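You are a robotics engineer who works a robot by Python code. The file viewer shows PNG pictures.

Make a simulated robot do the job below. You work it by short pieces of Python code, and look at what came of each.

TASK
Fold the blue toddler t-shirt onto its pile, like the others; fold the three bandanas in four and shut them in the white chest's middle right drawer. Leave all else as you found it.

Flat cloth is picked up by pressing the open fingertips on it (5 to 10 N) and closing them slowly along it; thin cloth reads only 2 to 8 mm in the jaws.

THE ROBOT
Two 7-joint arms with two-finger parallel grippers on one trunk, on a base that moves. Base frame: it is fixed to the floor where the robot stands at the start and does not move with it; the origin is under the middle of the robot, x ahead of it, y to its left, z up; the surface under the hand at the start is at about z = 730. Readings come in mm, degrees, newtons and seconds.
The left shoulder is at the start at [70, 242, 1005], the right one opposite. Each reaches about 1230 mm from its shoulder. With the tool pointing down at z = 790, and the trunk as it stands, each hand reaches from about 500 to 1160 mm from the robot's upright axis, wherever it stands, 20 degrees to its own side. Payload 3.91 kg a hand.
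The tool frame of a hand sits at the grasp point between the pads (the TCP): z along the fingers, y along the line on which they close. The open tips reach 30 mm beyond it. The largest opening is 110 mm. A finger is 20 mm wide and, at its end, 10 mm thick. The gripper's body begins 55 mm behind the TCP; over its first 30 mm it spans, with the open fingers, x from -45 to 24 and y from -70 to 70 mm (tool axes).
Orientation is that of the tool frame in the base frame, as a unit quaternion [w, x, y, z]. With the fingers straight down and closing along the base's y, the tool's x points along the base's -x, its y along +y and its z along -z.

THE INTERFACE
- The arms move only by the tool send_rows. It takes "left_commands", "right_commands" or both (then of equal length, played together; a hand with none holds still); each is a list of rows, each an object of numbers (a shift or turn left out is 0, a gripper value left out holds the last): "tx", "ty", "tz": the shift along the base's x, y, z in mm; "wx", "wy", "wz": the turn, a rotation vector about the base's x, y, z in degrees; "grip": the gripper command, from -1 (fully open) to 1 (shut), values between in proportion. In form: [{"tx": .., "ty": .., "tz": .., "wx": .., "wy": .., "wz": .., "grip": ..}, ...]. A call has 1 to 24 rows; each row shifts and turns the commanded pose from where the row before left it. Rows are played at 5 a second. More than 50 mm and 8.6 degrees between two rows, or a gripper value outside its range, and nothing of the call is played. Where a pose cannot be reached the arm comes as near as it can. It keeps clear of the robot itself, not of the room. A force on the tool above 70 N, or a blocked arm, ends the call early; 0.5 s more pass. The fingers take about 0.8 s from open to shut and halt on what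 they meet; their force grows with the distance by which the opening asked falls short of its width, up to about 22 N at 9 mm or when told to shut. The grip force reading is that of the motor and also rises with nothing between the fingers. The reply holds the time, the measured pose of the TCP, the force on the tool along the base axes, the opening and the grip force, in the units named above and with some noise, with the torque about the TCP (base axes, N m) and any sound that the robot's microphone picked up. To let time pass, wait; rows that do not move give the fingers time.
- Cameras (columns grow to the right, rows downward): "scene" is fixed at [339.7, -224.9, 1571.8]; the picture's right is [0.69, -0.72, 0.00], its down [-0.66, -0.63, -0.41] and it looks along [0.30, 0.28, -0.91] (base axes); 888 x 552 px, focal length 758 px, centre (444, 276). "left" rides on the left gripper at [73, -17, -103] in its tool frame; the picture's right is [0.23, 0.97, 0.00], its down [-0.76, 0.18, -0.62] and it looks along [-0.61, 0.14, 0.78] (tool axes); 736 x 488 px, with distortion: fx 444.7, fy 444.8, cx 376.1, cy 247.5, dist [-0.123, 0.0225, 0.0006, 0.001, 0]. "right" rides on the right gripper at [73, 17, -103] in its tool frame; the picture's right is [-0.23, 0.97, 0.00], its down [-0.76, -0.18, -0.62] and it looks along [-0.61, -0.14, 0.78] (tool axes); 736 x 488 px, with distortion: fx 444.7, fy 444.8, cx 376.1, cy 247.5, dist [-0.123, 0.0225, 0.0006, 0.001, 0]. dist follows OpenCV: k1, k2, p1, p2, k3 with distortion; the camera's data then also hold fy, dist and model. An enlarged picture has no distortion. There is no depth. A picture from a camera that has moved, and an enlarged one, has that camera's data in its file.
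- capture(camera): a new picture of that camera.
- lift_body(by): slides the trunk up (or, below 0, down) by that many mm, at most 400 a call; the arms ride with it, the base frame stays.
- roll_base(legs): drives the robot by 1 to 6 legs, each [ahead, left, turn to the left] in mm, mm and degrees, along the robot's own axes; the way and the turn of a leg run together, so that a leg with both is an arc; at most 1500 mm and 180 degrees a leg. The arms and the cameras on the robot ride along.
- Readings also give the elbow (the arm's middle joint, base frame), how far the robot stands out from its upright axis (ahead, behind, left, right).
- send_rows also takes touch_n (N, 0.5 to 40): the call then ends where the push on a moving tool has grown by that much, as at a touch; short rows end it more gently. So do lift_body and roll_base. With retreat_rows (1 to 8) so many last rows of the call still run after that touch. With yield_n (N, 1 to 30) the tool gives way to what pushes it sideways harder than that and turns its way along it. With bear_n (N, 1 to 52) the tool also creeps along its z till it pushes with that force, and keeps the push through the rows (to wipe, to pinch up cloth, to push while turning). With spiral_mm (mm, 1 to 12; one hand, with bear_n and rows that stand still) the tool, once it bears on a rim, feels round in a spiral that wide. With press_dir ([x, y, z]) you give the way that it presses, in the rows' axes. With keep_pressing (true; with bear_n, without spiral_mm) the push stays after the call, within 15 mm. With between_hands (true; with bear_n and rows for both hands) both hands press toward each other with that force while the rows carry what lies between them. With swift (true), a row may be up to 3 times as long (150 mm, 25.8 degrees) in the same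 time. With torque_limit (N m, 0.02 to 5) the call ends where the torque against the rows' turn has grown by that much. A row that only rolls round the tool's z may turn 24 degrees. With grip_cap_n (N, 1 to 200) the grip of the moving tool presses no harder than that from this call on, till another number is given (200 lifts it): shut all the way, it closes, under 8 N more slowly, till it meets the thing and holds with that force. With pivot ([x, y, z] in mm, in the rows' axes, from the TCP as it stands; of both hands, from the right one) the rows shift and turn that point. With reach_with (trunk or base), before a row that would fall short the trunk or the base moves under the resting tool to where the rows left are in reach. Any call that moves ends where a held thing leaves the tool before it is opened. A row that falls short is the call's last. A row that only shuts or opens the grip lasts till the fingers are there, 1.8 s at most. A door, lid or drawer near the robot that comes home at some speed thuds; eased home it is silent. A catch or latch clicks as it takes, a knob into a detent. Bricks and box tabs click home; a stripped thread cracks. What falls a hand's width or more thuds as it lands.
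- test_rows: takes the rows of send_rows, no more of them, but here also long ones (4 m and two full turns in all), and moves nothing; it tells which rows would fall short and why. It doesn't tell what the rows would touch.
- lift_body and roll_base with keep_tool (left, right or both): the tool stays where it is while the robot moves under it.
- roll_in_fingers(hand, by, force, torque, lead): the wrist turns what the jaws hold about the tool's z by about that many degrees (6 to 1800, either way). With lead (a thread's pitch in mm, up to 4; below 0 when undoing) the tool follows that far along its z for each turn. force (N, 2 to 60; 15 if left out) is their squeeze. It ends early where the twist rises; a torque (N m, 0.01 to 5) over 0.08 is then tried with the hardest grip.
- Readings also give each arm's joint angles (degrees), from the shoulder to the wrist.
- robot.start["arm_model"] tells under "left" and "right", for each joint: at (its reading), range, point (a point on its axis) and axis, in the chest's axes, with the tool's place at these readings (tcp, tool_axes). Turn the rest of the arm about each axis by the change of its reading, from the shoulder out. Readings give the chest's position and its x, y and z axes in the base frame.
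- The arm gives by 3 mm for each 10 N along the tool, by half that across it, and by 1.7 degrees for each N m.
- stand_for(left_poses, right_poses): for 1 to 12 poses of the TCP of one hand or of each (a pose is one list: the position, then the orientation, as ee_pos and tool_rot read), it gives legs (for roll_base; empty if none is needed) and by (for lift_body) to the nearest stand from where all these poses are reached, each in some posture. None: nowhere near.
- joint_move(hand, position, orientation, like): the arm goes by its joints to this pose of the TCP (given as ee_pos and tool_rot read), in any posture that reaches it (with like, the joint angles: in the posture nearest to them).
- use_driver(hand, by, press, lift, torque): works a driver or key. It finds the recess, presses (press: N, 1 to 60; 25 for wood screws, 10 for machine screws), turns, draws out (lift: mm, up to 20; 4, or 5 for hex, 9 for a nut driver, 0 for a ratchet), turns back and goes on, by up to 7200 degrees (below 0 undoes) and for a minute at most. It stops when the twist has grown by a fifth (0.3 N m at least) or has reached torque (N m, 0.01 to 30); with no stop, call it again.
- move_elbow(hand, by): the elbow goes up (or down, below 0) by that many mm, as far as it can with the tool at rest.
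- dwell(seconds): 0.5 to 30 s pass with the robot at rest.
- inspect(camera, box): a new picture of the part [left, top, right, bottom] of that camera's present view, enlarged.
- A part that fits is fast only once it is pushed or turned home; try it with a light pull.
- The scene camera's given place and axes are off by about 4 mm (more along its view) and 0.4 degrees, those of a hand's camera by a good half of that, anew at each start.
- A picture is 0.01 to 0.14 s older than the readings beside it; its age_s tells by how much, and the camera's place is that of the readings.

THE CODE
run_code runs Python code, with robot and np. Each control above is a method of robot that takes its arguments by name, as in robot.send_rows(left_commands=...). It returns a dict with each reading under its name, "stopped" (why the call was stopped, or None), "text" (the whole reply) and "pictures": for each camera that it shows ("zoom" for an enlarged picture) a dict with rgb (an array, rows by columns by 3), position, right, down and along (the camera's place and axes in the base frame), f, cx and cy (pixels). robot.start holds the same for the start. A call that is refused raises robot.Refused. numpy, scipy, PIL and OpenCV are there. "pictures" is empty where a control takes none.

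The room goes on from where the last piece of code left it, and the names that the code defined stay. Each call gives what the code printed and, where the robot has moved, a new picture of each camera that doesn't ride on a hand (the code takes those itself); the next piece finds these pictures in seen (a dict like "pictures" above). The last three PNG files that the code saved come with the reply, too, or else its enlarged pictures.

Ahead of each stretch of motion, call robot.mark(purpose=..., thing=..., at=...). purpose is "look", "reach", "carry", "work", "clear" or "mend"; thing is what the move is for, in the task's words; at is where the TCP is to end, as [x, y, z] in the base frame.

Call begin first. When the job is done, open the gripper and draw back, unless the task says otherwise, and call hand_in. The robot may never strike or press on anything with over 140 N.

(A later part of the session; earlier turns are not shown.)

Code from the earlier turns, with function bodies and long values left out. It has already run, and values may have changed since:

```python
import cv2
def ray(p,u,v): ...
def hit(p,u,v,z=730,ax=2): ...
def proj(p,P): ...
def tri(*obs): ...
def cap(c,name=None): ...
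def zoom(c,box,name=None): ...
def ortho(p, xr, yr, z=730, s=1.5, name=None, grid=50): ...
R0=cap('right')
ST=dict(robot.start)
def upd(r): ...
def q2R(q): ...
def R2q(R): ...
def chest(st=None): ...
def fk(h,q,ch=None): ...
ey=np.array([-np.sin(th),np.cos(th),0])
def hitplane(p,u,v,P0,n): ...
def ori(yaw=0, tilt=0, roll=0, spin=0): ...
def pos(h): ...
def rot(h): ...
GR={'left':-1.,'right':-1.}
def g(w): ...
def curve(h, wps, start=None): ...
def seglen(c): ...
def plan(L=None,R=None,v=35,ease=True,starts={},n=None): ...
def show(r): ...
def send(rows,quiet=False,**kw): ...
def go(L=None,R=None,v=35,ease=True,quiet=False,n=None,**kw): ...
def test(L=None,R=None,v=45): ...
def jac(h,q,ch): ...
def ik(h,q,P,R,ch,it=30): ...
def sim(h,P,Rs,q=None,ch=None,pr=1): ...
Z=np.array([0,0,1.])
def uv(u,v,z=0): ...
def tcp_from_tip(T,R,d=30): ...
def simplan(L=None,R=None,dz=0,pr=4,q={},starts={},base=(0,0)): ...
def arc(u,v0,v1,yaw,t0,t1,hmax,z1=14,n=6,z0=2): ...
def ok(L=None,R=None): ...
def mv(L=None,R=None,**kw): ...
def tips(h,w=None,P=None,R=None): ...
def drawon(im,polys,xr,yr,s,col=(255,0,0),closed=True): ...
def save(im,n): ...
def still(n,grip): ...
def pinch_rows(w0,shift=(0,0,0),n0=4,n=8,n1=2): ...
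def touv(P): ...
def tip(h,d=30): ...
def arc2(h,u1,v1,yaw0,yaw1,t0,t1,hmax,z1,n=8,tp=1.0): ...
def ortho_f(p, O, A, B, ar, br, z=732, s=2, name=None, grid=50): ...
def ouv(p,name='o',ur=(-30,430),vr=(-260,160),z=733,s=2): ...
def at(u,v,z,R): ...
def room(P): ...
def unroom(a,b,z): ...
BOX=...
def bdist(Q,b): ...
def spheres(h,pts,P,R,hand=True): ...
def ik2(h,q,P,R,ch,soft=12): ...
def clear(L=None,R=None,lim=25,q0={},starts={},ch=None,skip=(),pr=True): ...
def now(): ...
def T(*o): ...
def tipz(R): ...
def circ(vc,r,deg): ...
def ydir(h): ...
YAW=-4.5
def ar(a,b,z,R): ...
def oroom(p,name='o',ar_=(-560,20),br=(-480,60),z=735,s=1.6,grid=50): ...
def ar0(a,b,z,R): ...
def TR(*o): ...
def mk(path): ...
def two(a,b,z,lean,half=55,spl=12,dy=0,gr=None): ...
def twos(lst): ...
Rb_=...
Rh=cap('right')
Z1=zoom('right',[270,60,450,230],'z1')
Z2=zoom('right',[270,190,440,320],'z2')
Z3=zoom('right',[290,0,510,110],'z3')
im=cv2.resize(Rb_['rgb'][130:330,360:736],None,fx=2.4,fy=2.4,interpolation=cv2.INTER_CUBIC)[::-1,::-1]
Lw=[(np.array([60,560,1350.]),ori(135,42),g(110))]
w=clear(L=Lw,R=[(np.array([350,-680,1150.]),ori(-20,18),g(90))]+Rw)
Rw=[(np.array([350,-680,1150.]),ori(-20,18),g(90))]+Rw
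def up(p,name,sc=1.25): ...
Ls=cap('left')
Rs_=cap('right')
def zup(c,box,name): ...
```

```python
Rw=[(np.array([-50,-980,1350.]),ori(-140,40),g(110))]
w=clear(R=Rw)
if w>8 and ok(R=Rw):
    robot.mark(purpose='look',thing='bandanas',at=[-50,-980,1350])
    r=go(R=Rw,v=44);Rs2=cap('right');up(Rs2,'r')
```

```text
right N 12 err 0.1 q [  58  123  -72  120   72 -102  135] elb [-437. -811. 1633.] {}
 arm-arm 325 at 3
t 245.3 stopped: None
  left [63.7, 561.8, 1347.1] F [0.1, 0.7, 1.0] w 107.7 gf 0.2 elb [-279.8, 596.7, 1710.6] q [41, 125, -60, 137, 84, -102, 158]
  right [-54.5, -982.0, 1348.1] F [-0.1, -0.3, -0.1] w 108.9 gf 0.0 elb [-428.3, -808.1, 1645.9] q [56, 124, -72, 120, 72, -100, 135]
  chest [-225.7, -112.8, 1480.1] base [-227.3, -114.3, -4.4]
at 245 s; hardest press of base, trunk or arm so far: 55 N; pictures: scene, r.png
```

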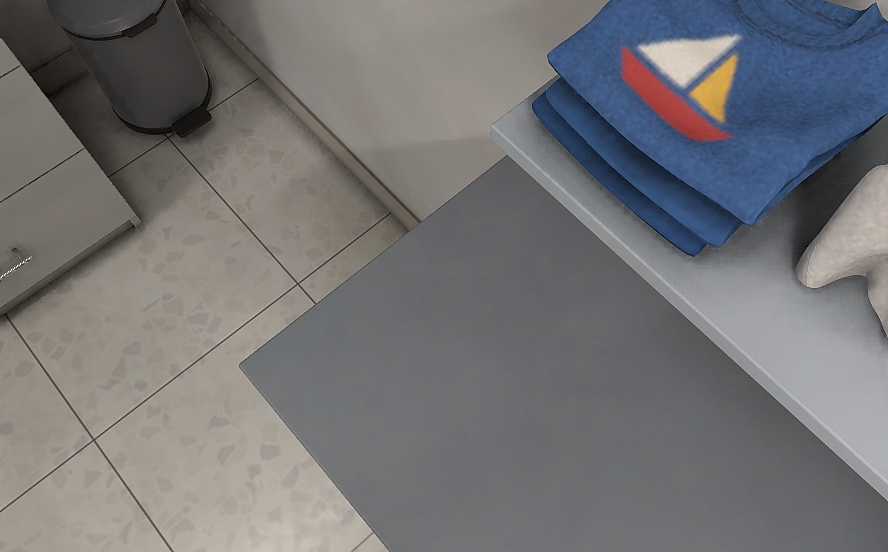

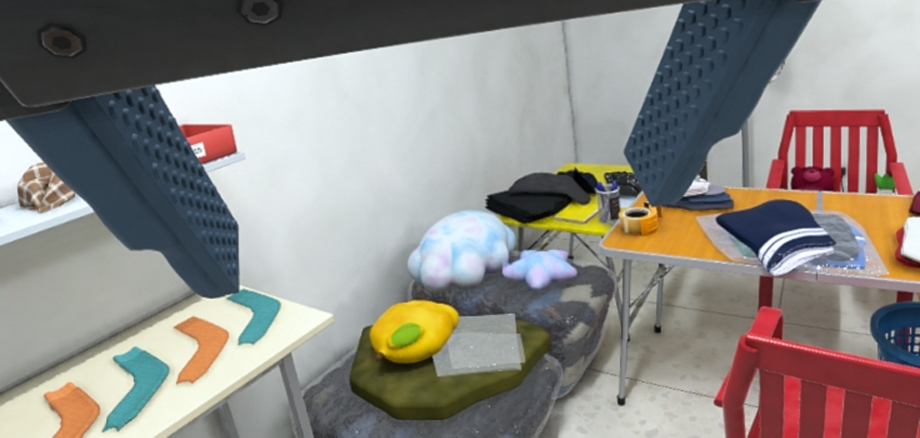

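```python
import inspect as _i
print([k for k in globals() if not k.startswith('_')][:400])
print(ST.keys() if hasattr(ST,'keys') else ST)
P1=cap('right','r_now'); P2=cap('left','l_now'); P3=cap('scene','s_now')
```

```text
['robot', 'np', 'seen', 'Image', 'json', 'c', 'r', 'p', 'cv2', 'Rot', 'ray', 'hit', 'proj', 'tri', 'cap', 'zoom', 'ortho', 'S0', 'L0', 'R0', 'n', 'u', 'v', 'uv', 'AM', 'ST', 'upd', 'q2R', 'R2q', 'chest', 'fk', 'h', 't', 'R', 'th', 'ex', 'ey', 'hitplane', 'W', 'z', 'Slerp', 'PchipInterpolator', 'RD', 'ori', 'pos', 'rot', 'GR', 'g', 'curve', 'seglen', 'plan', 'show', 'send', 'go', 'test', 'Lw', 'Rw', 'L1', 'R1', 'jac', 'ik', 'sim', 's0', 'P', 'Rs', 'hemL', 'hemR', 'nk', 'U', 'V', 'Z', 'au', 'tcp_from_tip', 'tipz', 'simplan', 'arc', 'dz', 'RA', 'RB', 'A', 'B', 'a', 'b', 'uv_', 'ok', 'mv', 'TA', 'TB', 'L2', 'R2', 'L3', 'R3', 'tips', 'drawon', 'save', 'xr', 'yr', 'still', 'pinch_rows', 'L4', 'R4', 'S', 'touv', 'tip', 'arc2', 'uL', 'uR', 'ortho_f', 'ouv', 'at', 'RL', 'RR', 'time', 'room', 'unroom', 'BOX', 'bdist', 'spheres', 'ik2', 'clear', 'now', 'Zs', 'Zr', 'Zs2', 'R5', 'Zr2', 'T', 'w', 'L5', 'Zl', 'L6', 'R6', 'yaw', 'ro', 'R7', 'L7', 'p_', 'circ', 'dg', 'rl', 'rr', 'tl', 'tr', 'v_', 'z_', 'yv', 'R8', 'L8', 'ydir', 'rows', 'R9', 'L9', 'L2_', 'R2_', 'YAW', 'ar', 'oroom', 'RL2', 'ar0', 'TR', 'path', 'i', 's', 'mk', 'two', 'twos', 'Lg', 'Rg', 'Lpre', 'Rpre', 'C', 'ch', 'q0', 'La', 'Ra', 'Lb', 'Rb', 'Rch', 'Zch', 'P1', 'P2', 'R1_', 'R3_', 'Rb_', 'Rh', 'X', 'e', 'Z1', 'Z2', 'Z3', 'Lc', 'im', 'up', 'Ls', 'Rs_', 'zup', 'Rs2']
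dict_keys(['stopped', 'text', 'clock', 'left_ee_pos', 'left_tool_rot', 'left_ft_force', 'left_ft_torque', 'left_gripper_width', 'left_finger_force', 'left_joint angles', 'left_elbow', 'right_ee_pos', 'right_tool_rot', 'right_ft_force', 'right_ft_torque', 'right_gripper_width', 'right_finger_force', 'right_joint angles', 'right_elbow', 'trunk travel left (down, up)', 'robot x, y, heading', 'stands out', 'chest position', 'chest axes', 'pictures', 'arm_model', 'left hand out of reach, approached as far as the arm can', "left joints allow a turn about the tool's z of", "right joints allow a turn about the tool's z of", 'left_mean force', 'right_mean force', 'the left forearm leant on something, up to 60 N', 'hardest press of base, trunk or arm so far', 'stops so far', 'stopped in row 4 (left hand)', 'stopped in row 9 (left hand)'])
at 245 s; hardest press of base, trunk or arm so far: 55 N; pictures: r_now.png, l_now.png, s_now.png
```

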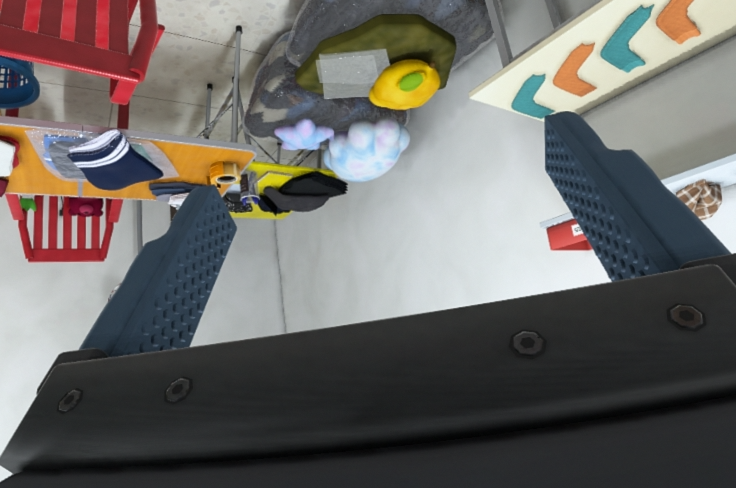

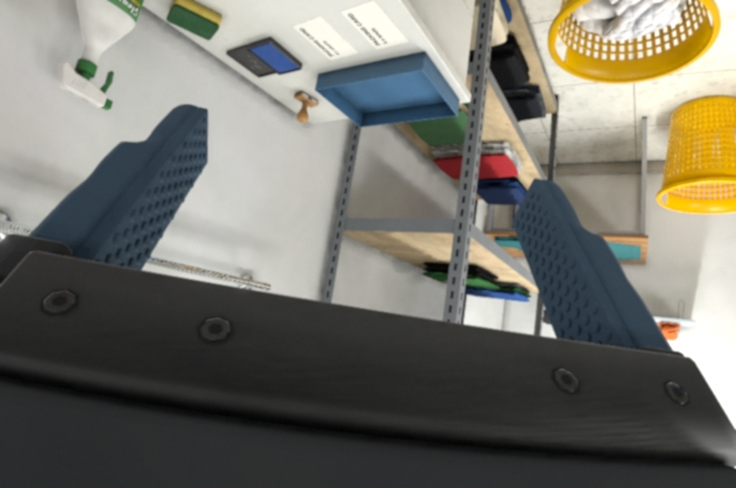

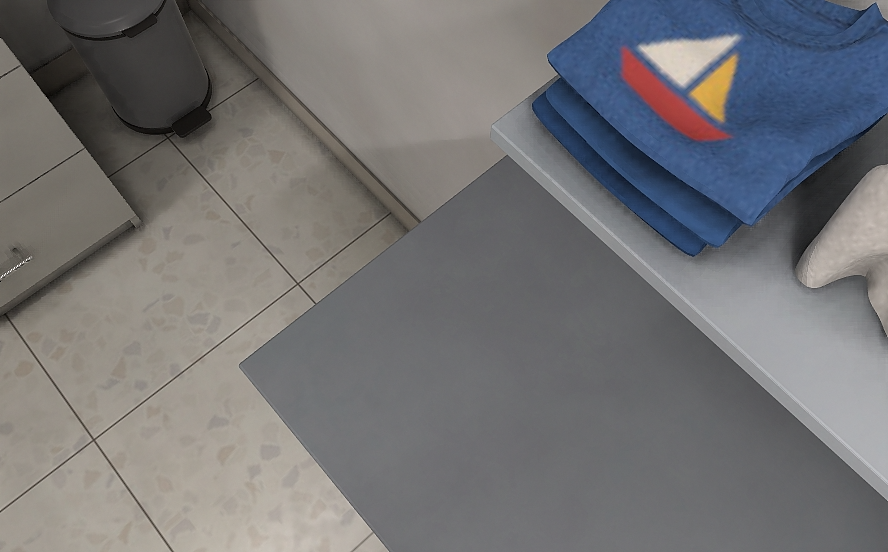

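```python
for nm in ['R0','Rs_','Rh','Rb_','Rch','Ls','Lc','R1_','R3_']:
    p=globals()[nm]
    try: print(nm,np.round(p['position']),np.round(p['along'],2),p['rgb'].shape)
    except Exception as e: print(nm,e)
save(R0['rgb'],'a0'); save(Rs_['rgb'],'a1'); save(Rh['rgb'],'a2')
```

```text
R0 [ 470. -322.  942.] [ 0.6 -0.1 -0.8] (488, 736, 3)
Rs_ [ 256. -677. 1364.] [-0.1 -1.  -0.2] (488, 736, 3)
Rh [ 318. -628. 1147.] [ 0.7  0.1 -0.7] (488, 736, 3)
Rb_ [ 464. -627. 1212.] [-0.7  0.6 -0.5] (488, 736, 3)
Rch [ 474. -256. 1451.] [ 0.3  0.7 -0.6] (488, 736, 3)
Ls [ 163.  488. 1376.] [-0.8  0.6 -0.2] (488, 736, 3)
Lc [ 172.  411. 1356.] [ 0.   0.9 -0.5] (488, 736, 3)
R1_ tuple indices must be integers or slices, not str
R3_ tuple indices must be integers or slices, not str
at 245 s; hardest press of base, trunk or arm so far: 55 N; pictures: a0.png, a1.png, a2.png
```

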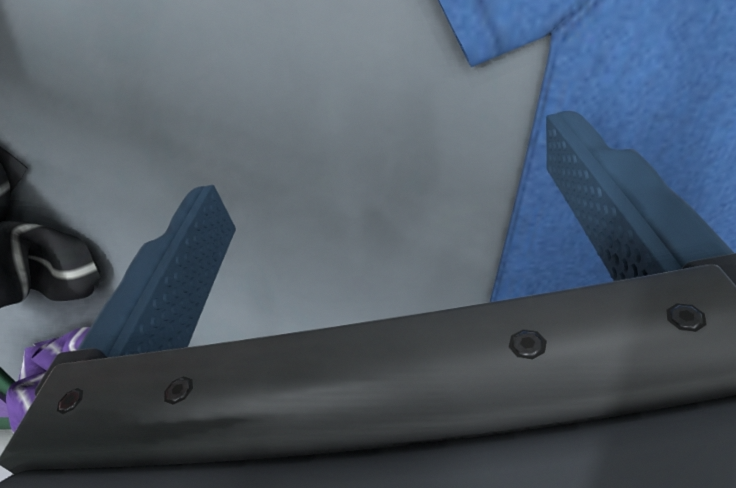

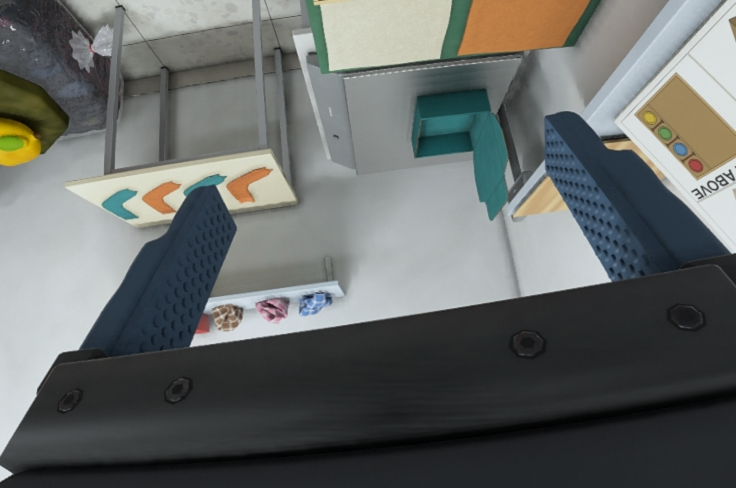

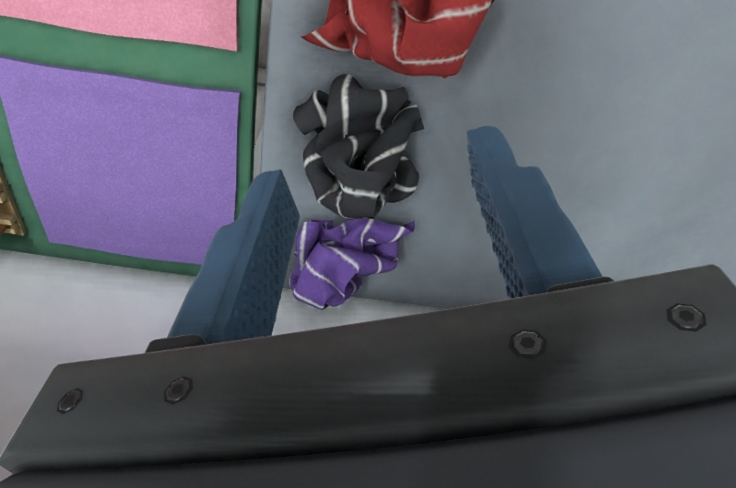

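```python
for nm in ['Z1','Z2','Z3','Zs','Zr','Zs2','Zr2','Zl','Zch']:
    p=globals()[nm]
    try: print(nm,np.round(p['position']),np.round(p['along'],2),p['rgb'].shape,p['f'])
    except Exception as e: print(nm,e)
import os; print(sorted(os.listdir('.'),key=lambda f:os.path.getmtime(f))[-40:])
im=Rh['rgb'][0:320,240:520]
save(cv2.resize(im,None,fx=3,fy=3,interpolation=cv2.INTER_CUBIC),'a0')
Zb=zoom('right',[640,150,736,240],'a1')
```

```text
Z1 [ 318. -628. 1147.] [ 0.7  0.1 -0.7] (486, 736, 3) 1229.3
Z2 [ 318. -628. 1147.] [ 0.7  0.1 -0.7] (486, 736, 3) 1646.7
Z3 [ 318. -628. 1147.] [ 0.7  0.1 -0.7] (486, 736, 3) 1416.2
Zs [ 340. -225. 1572.] [ 0.3  0.3 -0.9] (552, 888, 3) 3488.2
Zr [728. -68. 914.] [ 0.2  0.7 -0.7] (486, 736, 3) 1276.1
Zs2 [ 340. -225. 1572.] [ 0.3  0.3 -0.9] (552, 888, 3) 3219.9
Zr2 [ 714. -136.  913.] [ 0.3  0.6 -0.8] (486, 736, 3) 729.3
Zl [574. 274. 828.] [-0.  -0.9 -0.4] (486, 736, 3) 1410.3
Zch [ 474. -256. 1451.] [ 0.3  0.7 -0.6] (486, 736, 3) 1035.0
['now.json', 'printed.txt', 'scene0.png', 'left0.png', 'right0.png', 'r0.png', 'l0.png', 'o.png', 'l.png', 'z1.png', 'z2.png', 'z3.png', 'r.png', 'r_now.png', 'l_now.png', 'pics', 's_now.png', 'a0.png', 'a1.png', 'a2.png', '.new', '.shown', '.mark', '.link']
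at 245 s; hardest press of base, trunk or arm so far: 55 N; pictures: a0.png, a1.png
```

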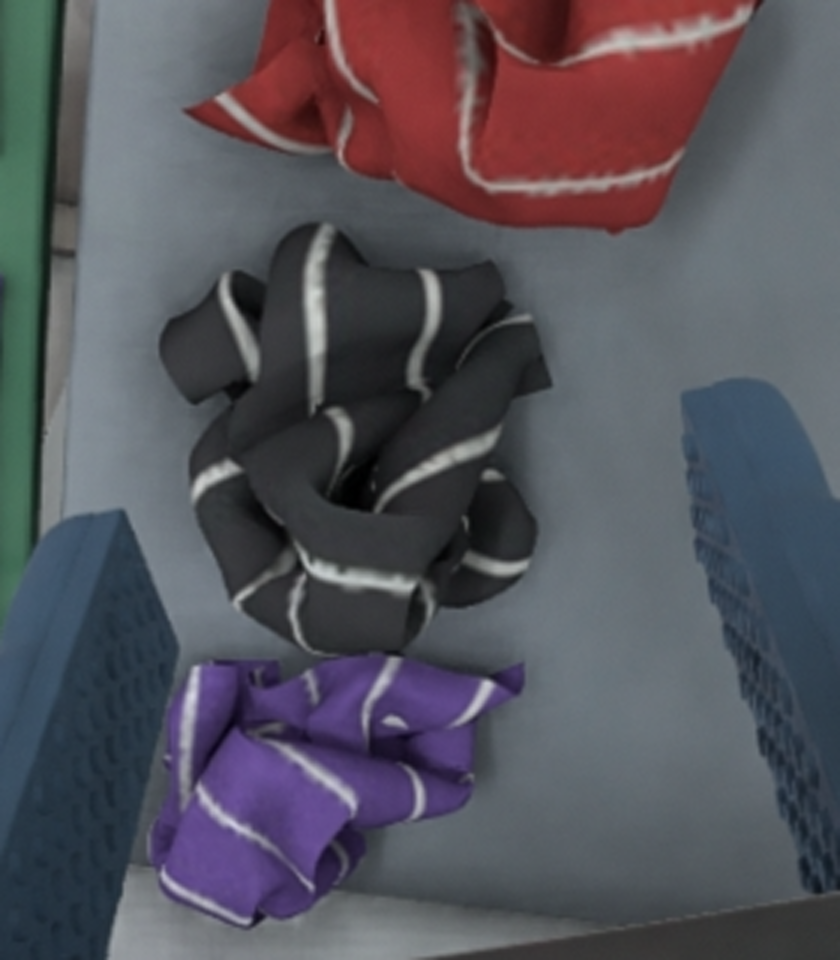

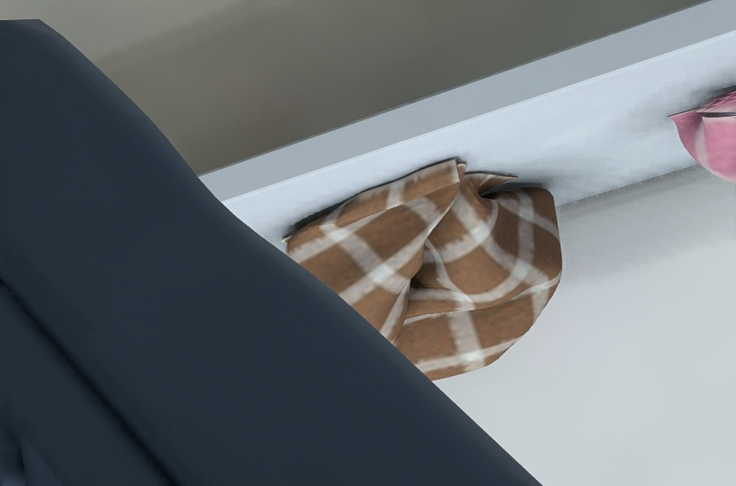

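```python
save(Z1['rgb'],'a0'); save(Z2['rgb'],'a1'); save(Z3['rgb'],'a2')
```

```text
at 245 s; hardest press of base, trunk or arm so far: 55 N; pictures: a0.png, a1.png, a2.png
```

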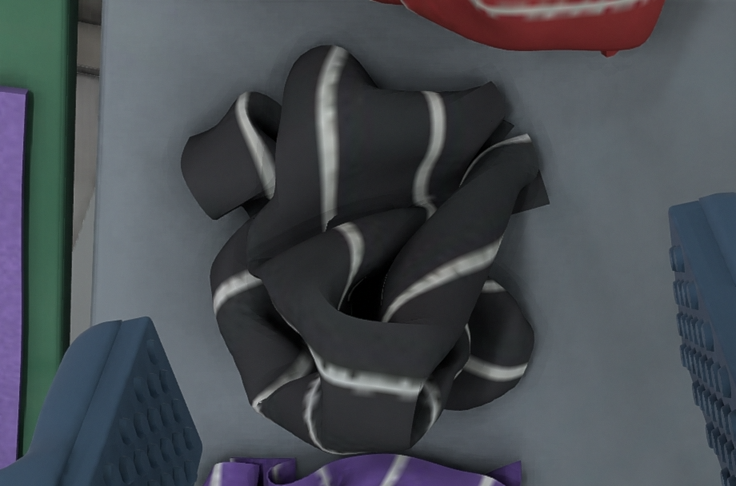

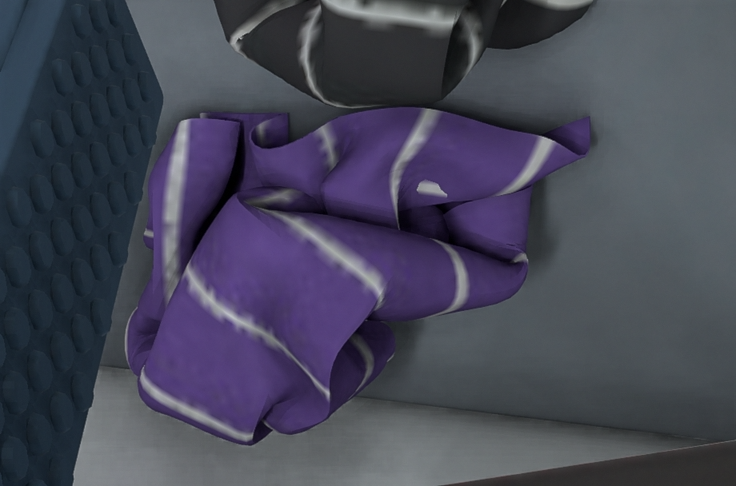

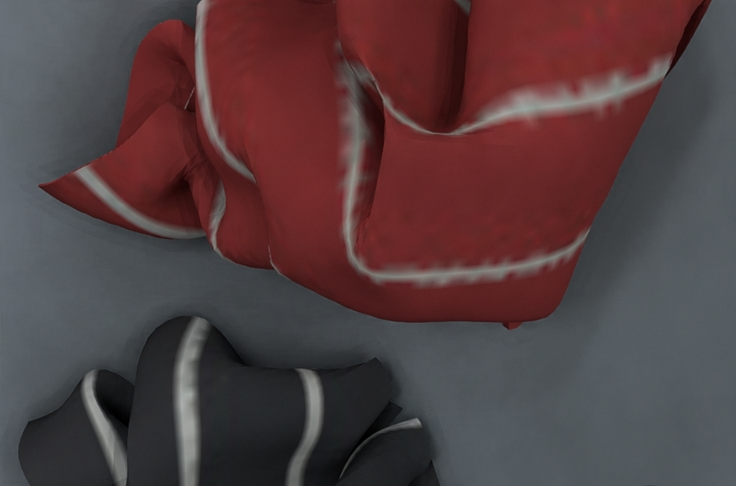

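```python
for z in (732,745,760):
    print(z,[room(hit(Rh,u,v,z))[0].round() for u,v in ((303,37),(415,220),(423,128),(445,76))])
oroom(Rh,'a0',(-560,20),(-860,-500),z=745,s=1.8)
C=chest(); print(C)
ch=(C[0]-Z*200,)+tuple(C[1:]) if isinstance(C,tuple) else None
```

```text
732 [array([-345., -795.,  732.]), array([-155., -640.,  732.]), array([-276., -664.,  732.]), array([-335., -658.,  732.])]
745 [array([-350., -795.,  745.]), array([-165., -644.,  745.]), array([-283., -667.,  745.]), array([-339., -662.,  745.])]
760 [array([-355., -793.,  760.]), array([-177., -648.,  760.]), array([-290., -671.,  760.]), array([-345., -665.,  760.])]
(array([-225.7, -112.8, 1480.1]), array([[ 1. ,  0.1,  0. ],
       [-0.1,  1. , -0. ],
       [-0. ,  0. ,  1. ]]))
at 245 s; hardest press of base, trunk or arm so far: 55 N; pictures: a0.png
```

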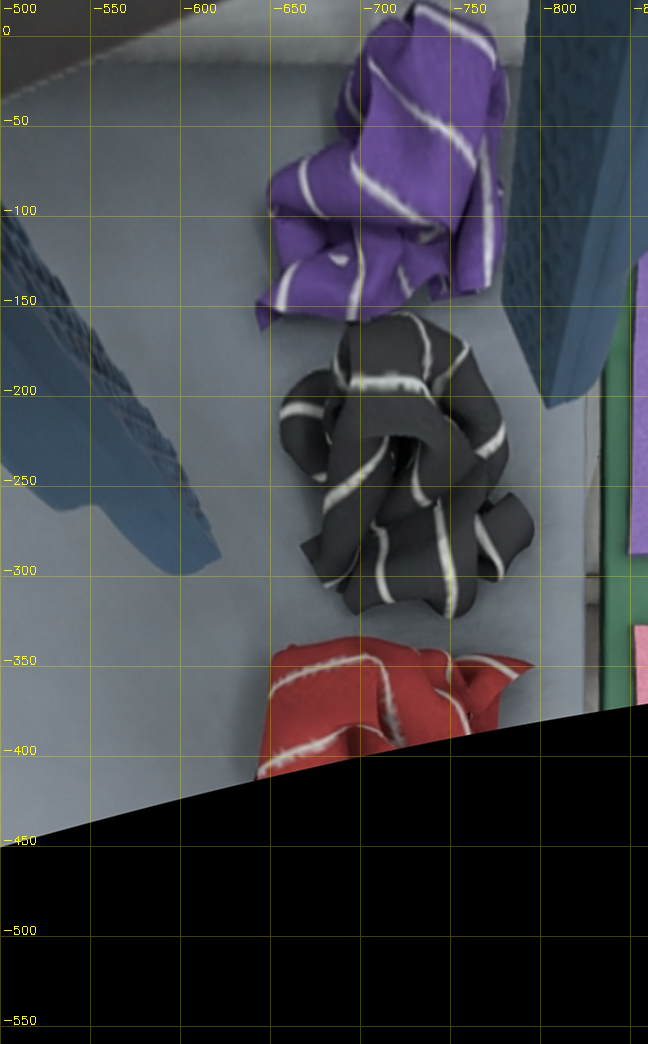

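```python
C=chest(); ch=(C[0]-Z*200,C[1])
st={'left':(pos('left')-Z*200,rot('left'),GR['left']),'right':(pos('right')-Z*200,rot('right'),GR['right'])}
Rw=[(unroom(-650,-880,1080),ori(-70,20),g(80)),(unroom(-490,-720,960),ori(YAW,0),g(60))]
Lw=[(unroom(-680,300,1130),ori(50,25),g(80)),(unroom(-560,20,1080),ori(-45,20),g(60))]
try: print(clear(Lw,Rw,starts=st,ch=ch))
except Exception as e: print('ERR',e)
```

```text
left N 32 err 4.7 q [-22 135   2 142  87 -24  28] elb [  56.  492. 1626.] {}
right N 32 err 0.2 q [ 56  77 -68 124  78 -85  46] elb [ -85. -886. 1209.] {}
 arm-arm 325 at 17
191
at 245 s; hardest press of base, trunk or arm so far: 55 N; pictures: none, as the robot has not moved
```

```python
Lw=[(unroom(-600,400,1060),ori(45,25),g(80)),(unroom(-430,100,1000),ori(YAW-90,30),g(60))]
print(clear(Lw,Rw,starts=st,ch=ch))
```

```text
left N 40 err 0.0 q [ 45  73 -51 114 103 -74 -57] elb [  38.  624. 1169.] {}
right N 40 err 0.3 q [ 56  77 -68 124  78 -85  46] elb [ -85. -886. 1209.] {}
 arm-arm 325 at 40
191
at 245 s; hardest press of base, trunk or arm so far: 55 N; pictures: none, as the robot has not moved
```

```python
BOX['chest']=([-1600,740,0],[-440,1250,1100])
robot.mark(purpose='reach',thing='red bandana',at=[float(x) for x in Rw[-1][0]])
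show(upd(robot.lift_body(by=-200)))
if clear(Lw,Rw)>20: mv(Lw,Rw,v=42)
Ra=cap('right','a0'); oroom(Ra,'a1',(-560,-100),(-860,-560),z=745,s=2)
```

```text
t 248.4 stopped: None
  left [63.1, 561.6, 1149.3] F [0.2, 0.1, -0.6] w 107.7 gf 0.1 elb [-281.1, 596.5, 1509.3] q [41, 125, -60, 137, 84, -102, 158]
  right [-53.1, -981.6, 1148.5] F [-0.2, 0.3, 0.2] w 108.9 gf 0.1 elb [-430.9, -806.7, 1445.2] q [56, 124, -72, 120, 72, -100, 135]
  chest [-225.8, -113.8, 1281.1] base [-227.3, -114.3, -4.4]
left N 40 err 0.0 q [ 45  73 -51 114 103 -74 -57] elb [  37.  623. 1170.] {}
right N 40 err 0.3 q [ 56  77 -68 124  78 -85  46] elb [ -84. -886. 1209.] {}
 arm-arm 325 at 40
t 257.2 stopped: None
  left [442.5, 233.5, 996.1] F [1.1, 0.0, 0.9] w 59.8 gf 0.0 elb [40.7, 623.4, 1170.7] q [45, 74, -50, 114, 103, -73, -58]
  right [314.4, -581.3, 959.8] F [0.6, 0.6, -0.5] w 60.1 gf 0.1 elb [-84.0, -890.6, 1209.5] q [56, 78, -68, 125, 78, -84, 47]
  chest [-218.7, -111.2, 1281.1] base [-227.3, -114.3, -4.4]
at 257 s; hardest press of base, trunk or arm so far: 55 N; pictures: scene, a0.png, a1.png
```

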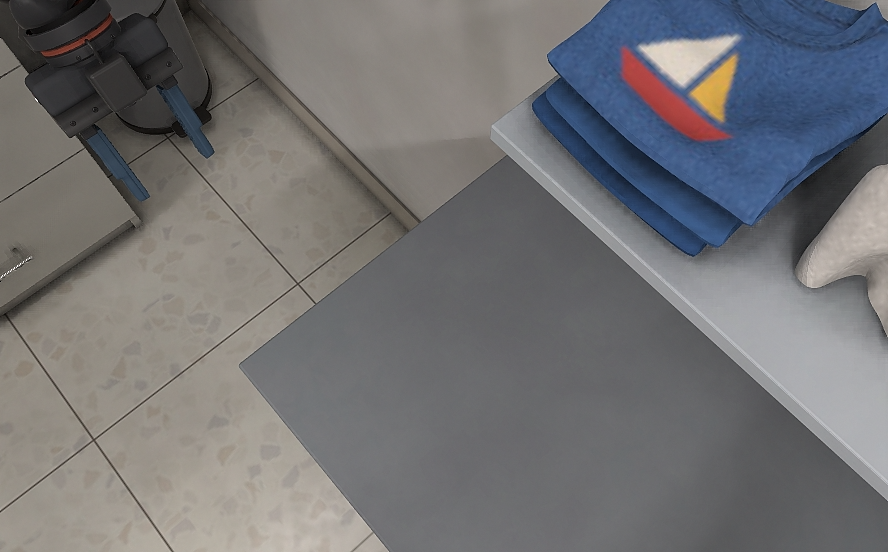

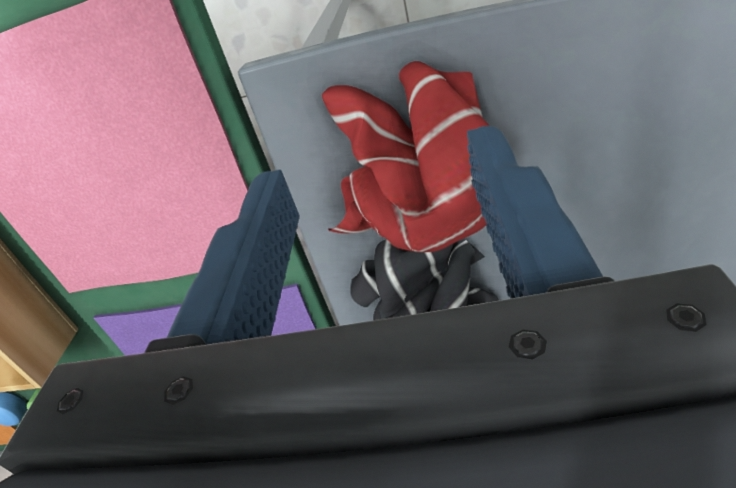

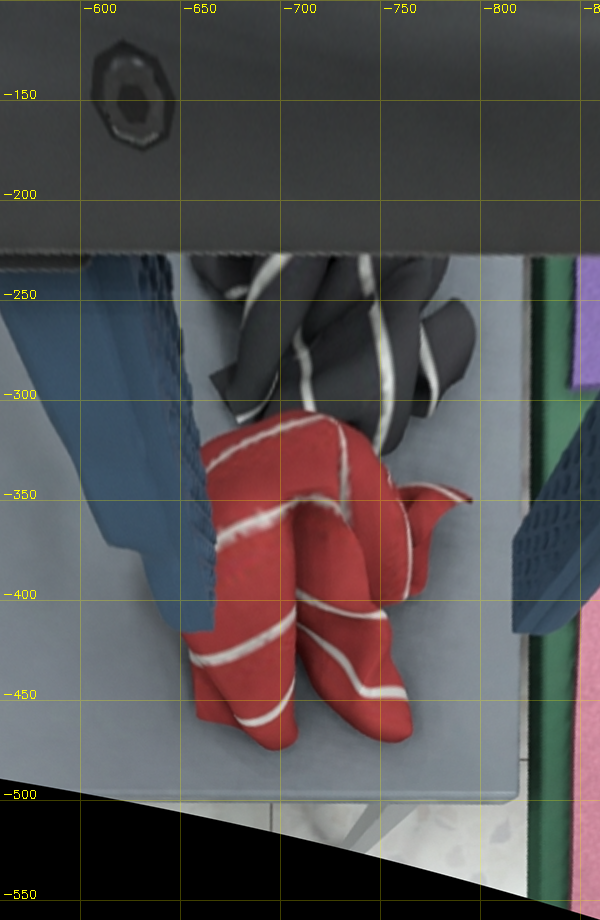

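```python
Za=zoom('right',[290,45,530,265],'a0')
print(TR((Rh,303,37),(Ra,329,229.5)))
print(TR((Rh,423,128),(Ra,484,257)))
for z in (732,740,750): print(room(hit(Ra,472,73,z)).round())
Zb=zoom('right',[310,170,410,250],'a1')
```

```text
(array([-350.1, -794.7,   15.8]), [0.3, 0.3])
(array([-276.4, -663.5,    2.5]), [0.5, 0.5])
[[-454. -656.  732.]]
[[-456. -657.  740.]]
[[-460. -658.  750.]]
at 257 s; hardest press of base, trunk or arm so far: 55 N; pictures: a0.png, a1.png
```

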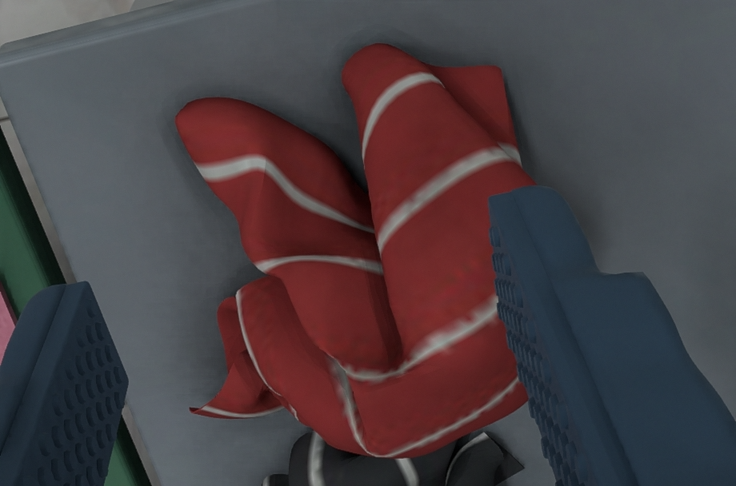

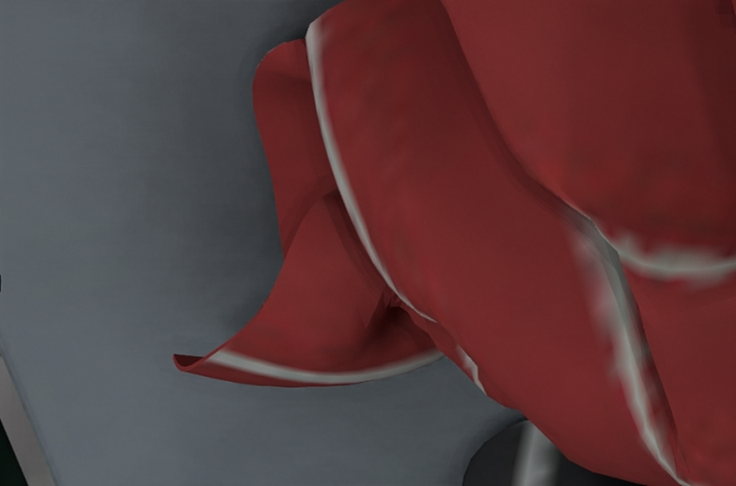

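```python
Rg=ori(YAW+90,8,-10)
pre=ar0(-362,-792,60,Rg)+(g(44),)
fin=ar0(-352,-783,3,Rg)+(g(44),)
print(clear(None,[pre,fin],skip=('heaps','table','green')))
robot.mark(purpose='reach',thing='red bandana',at=[float(x) for x in fin[0]])
if clear(None,[pre],skip=('heaps',),pr=False)>15: mv(None,[pre],v=35)
Rc=cap('right','a0')
```

```text
right N 18 err 0.0 q [ 49  68 -74  98  74 -57 -61] elb [ -29. -858. 1138.] {}
 arm-arm 325 at 18
119
t 262.2 stopped: None
  left [442.3, 233.4, 996.4] F [0.4, 0.4, -0.4] w 59.8 gf 0.0 elb [41.8, 621.3, 1173.3] q [45, 74, -50, 114, 103, -73, -58]
  right [433.1, -667.4, 819.1] F [0.7, 0.2, -0.9] w 44.0 gf 0.0 elb [-50.7, -872.1, 1162.7] q [51, 72, -73, 102, 76, -60, -60]
  chest [-218.2, -111.6, 1281.0] base [-227.3, -114.3, -4.4]
at 262 s; hardest press of base, trunk or arm so far: 55 N; pictures: scene, a0.png
```

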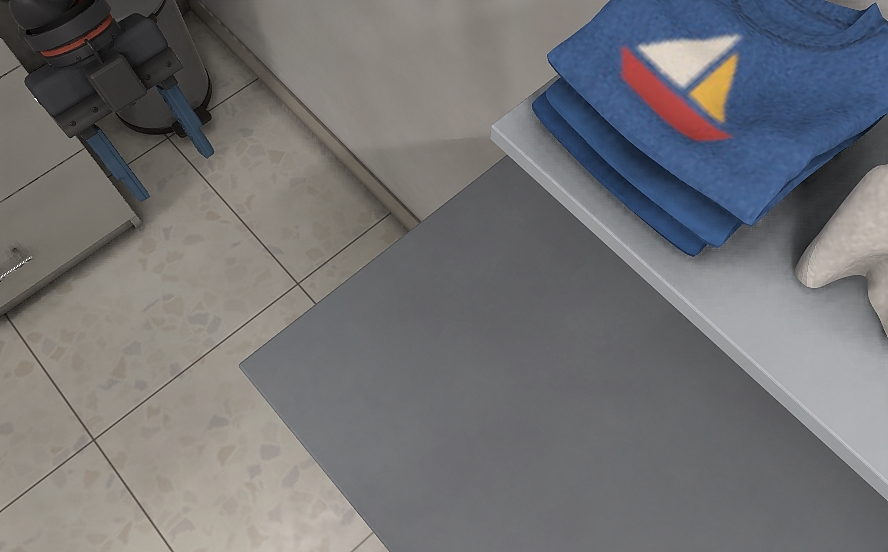

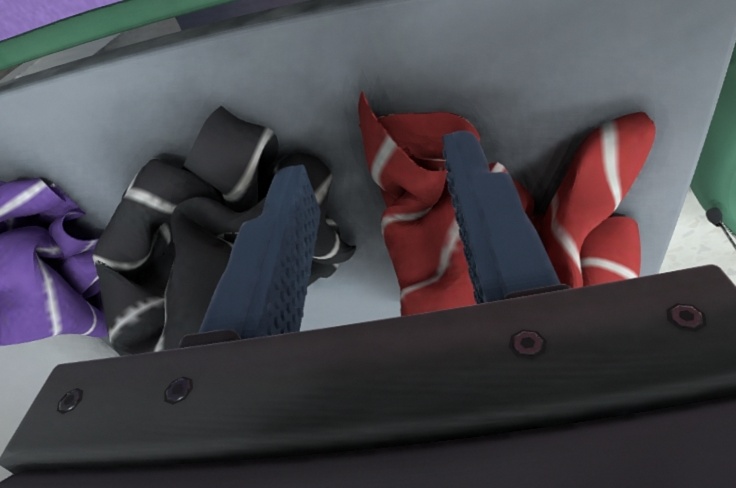

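```python
print(TR((Rh,303,37),(Ra,329,229.5),(Rc,361,92)))
im=Rc['rgb'].copy()
for q in tips('right',44,fin[0],fin[1]):
    pts=np.array([proj(Rc,x) for x in q]).reshape(-1,2).astype(np.int32); cv2.polylines(im,[pts],True,(0,255,0),1)
save(cv2.resize(im[40:260,250:580],None,fx=3,fy=3,interpolation=cv2.INTER_CUBIC),'a0')
```

```text
(array([-347.6, -795.8,   10.7]), [1.1, 0.8, 0.5])
at 262 s; hardest press of base, trunk or arm so far: 55 N; pictures: a0.png
```

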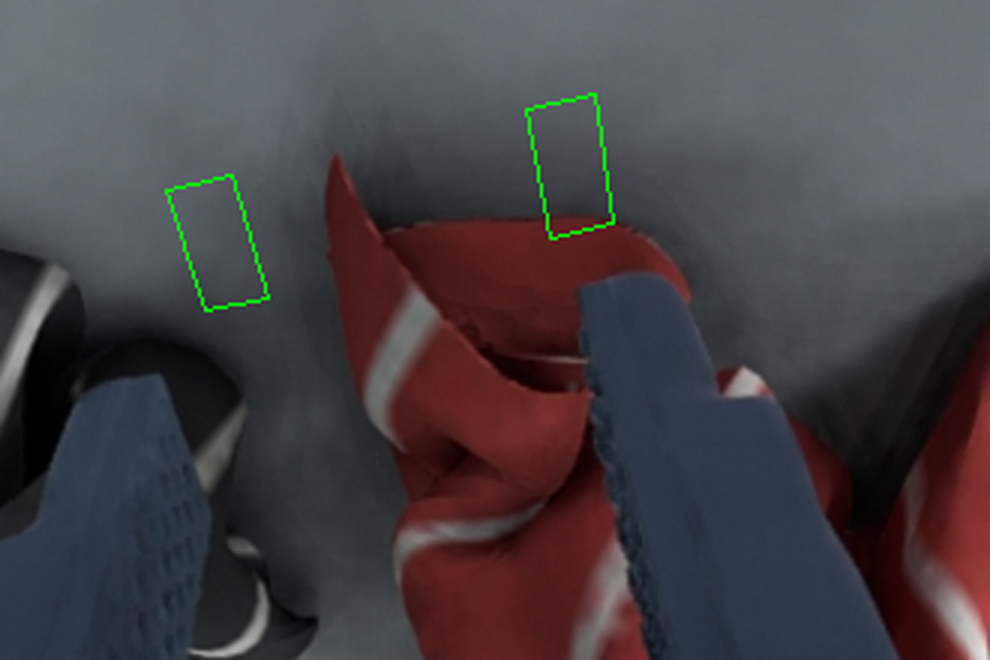

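```python
fin=ar0(-348,-781,5,Rg)+(g(36),)
robot.mark(purpose='reach',thing='red bandana',at=[float(x) for x in fin[0]])
r=go(None,[ar0(-352,-786,30,Rg)+(g(36),),fin],v=22)
r=send({'right_commands':[dict(grip=g(w)) for w in (24,12,0)]+still(2,1)})
up1=ar0(-355,-775,70,Rg)
robot.mark(purpose='carry',thing='red bandana',at=[float(x) for x in up1[0]])
r=go(None,[up1],v=25)
Rd=cap('right','a0'); Ld=cap('left','a1')
```

```text
t 263.5 stopped: None
  left [442.0, 231.6, 997.7] F [-0.1, 0.2, -0.5] w 59.8 gf 0.2 elb [38.8, 625.2, 1171.5] q [45, 74, -50, 114, 103, -73, -58]
  right [446.2, -656.9, 765.8] F [-0.8, 0.3, 2.1] w 36.2 gf 0.1 elb [-25.5, -857.8, 1141.0] q [50, 68, -75, 98, 74, -57, -60]
  chest [-218.4, -111.2, 1280.8] base [-227.3, -114.3, -4.4]
t 275.0 stopped: None
  left [442.2, 231.4, 997.2] F [-0.6, 0.6, -0.8] w 59.8 gf 0.0 elb [38.8, 625.2, 1171.5] q [45, 74, -50, 114, 103, -73, -58]
  right [446.6, -656.4, 765.4] F [-0.7, -0.7, 0.7] w 2.2 gf 2.3 elb [-26.2, -857.1, 1136.7] q [50, 68, -75, 98, 74, -57, -60]
  chest [-217.4, -110.8, 1280.3] base [-227.3, -114.3, -4.4]
t 276.2 stopped: None
  left [441.1, 232.0, 997.5] F [0.6, -0.4, -0.2] w 59.8 gf 0.2 elb [38.8, 625.2, 1171.5] q [45, 74, -50, 114, 103, -73, -58]
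  right [438.9, -652.8, 828.1] F [0.0, 0.0, -0.2] w 2.2 gf 3.0 elb [-38.5, -871.2, 1162.3] q [52, 71, -73, 103, 75, -62, -59]
  chest [-217.7, -110.7, 1280.3] base [-227.3, -114.3, -4.4]
at 277 s; hardest press of base, trunk or arm so far: 55 N; pictures: scene, a0.png, a1.png
```

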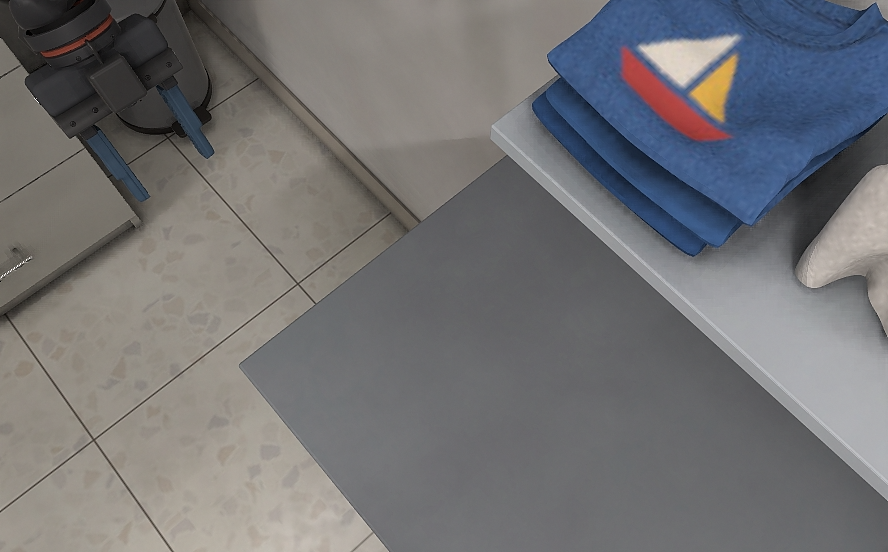

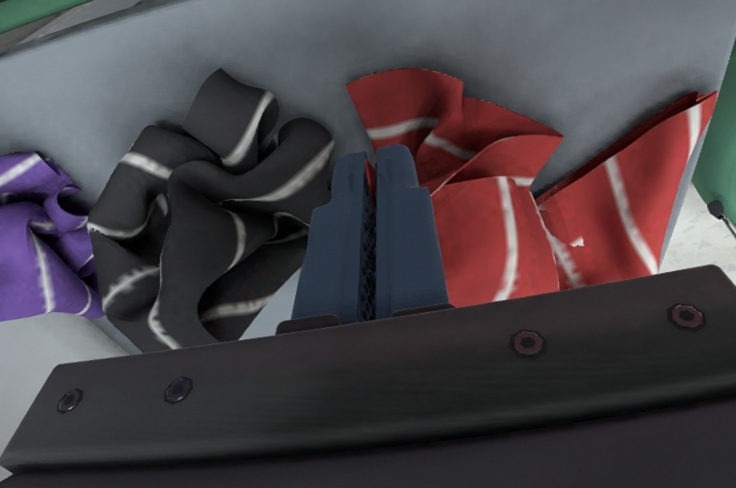

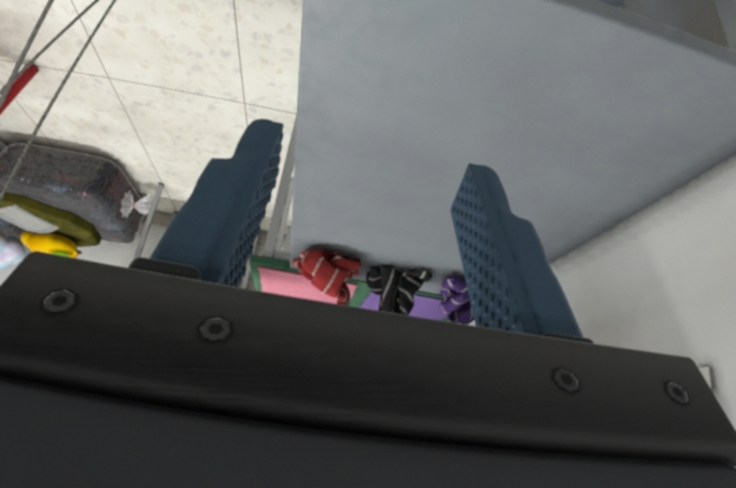

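```python
Za=zoom('left',[280,220,490,340],'a0'); Zb=zoom('right',[270,60,470,240],'a1')
```

```text
at 277 s; hardest press of base, trunk or arm so far: 55 N; pictures: a0.png, a1.png
```

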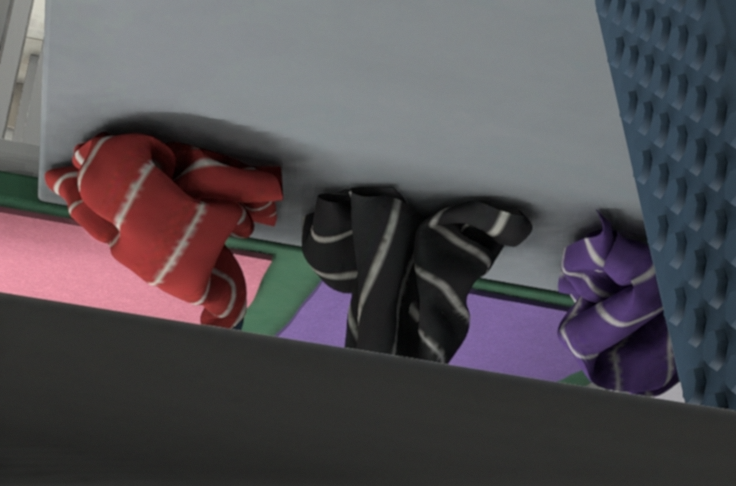

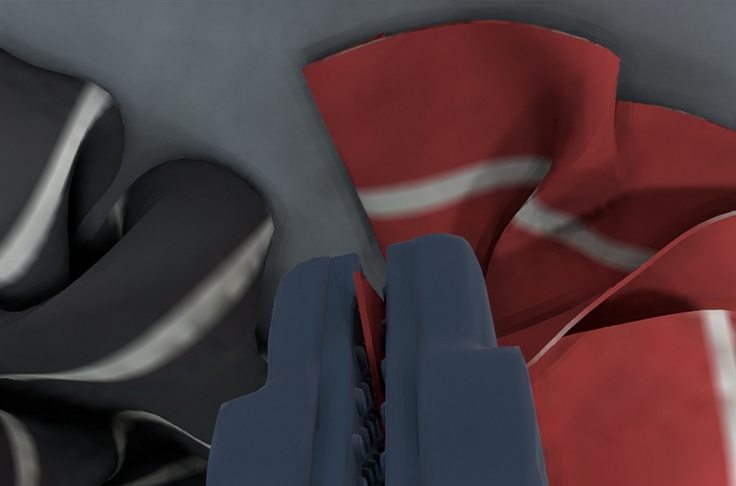

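```python
Rh_=ori(YAW+90,10,-35)
Rw=[ar0(-385,-740,230,ori(YAW+90,8,-18)),ar0(-400,-600,400,ori(YAW+90,10,-30)),ar0(-400,-290,450,Rh_)]
RL=ori(YAW-90,55)
Lw=[(unroom(-430,40,900),RL,g(50))]
c_=clear(Lw,Rw,skip=('heaps',)); print(c_)
robot.mark(purpose='carry',thing='red bandana',at=[float(x) for x in Rw[-1][0]])
if c_>20:
    mv(Lw,Rw,v=32)
    La=cap('left','a0'); Ra2=cap('right','a1')
```

```text
left N 22 err 0.1 q [ 31  68 -49 109 121 -57 -76] elb [  36.  609. 1099.] {}
right N 22 err 0.0 q [ 79  34 -68 129  57 -97  -7] elb [ 266. -662. 1207.] {}
 arm-arm 325 at 0
99
t 281.8 stopped: None
  left [433.5, 174.0, 900.8] F [-0.2, -0.7, 0.6] w 50.7 gf 0.0 elb [29.0, 606.2, 1101.6] q [32, 69, -49, 109, 121, -57, -76]
  right [422.5, -159.6, 1204.8] F [0.2, 0.2, 0.2] w 2.2 gf 2.8 elb [267.1, -657.0, 1205.3] q [80, 33, -68, 129, 57, -98, -6]
  chest [-215.8, -108.8, 1279.4] base [-227.3, -114.3, -4.4]
at 283 s; hardest press of base, trunk or arm so far: 55 N; pictures: scene, a0.png, a1.png
```

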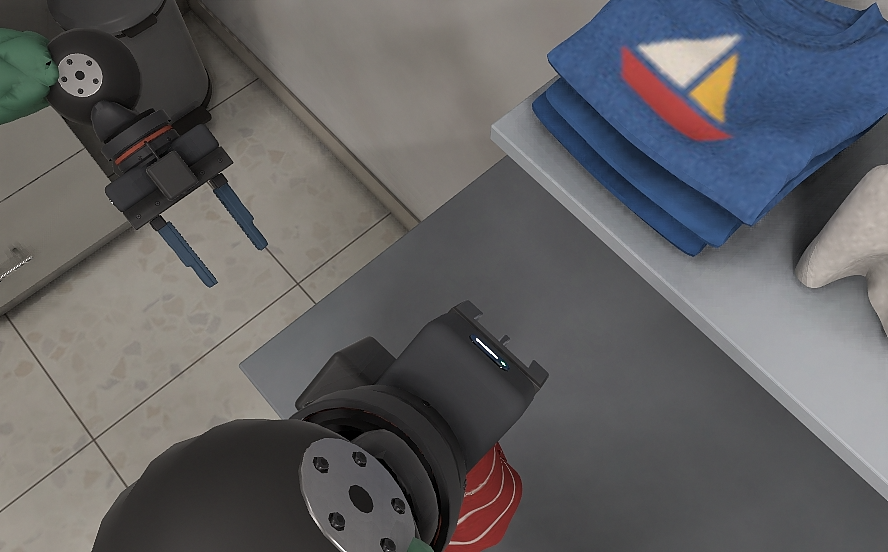

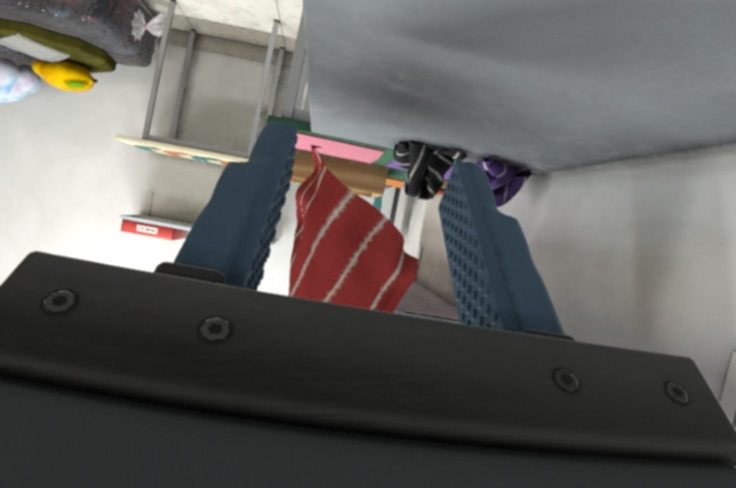

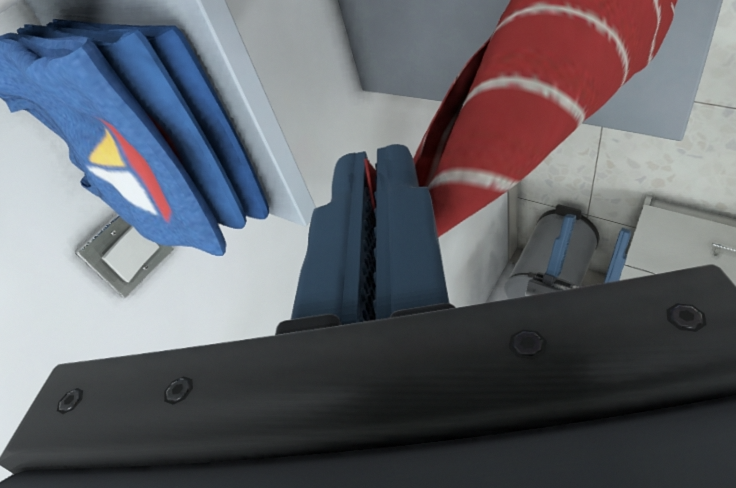

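```python
Za=zoom('left',[250,130,470,320],'a0'); Zs=zoom('scene',[400,420,580,552],'a1'); Zb=zoom('right',[400,0,700,240],'a2')
T0=tip('right'); print(room(T0))
for u,v in((314,147),(418,260),(298,190)):
    print(room(hitplane(La,u,v,T0,ey)).round(), np.linalg.norm(hitplane(La,u,v,T0,ey)-T0))
```

```text
[[-398.9 -286.1 1180.7]]
[[-464. -286.  832.]] 354.18561790682435
[[-336. -286.  926.]] 261.9773759345764
[[-471. -286.  878.]] 310.9752146865279
at 288 s; hardest press of base, trunk or arm so far: 55 N; pictures: a0.png, a1.png, a2.png
```

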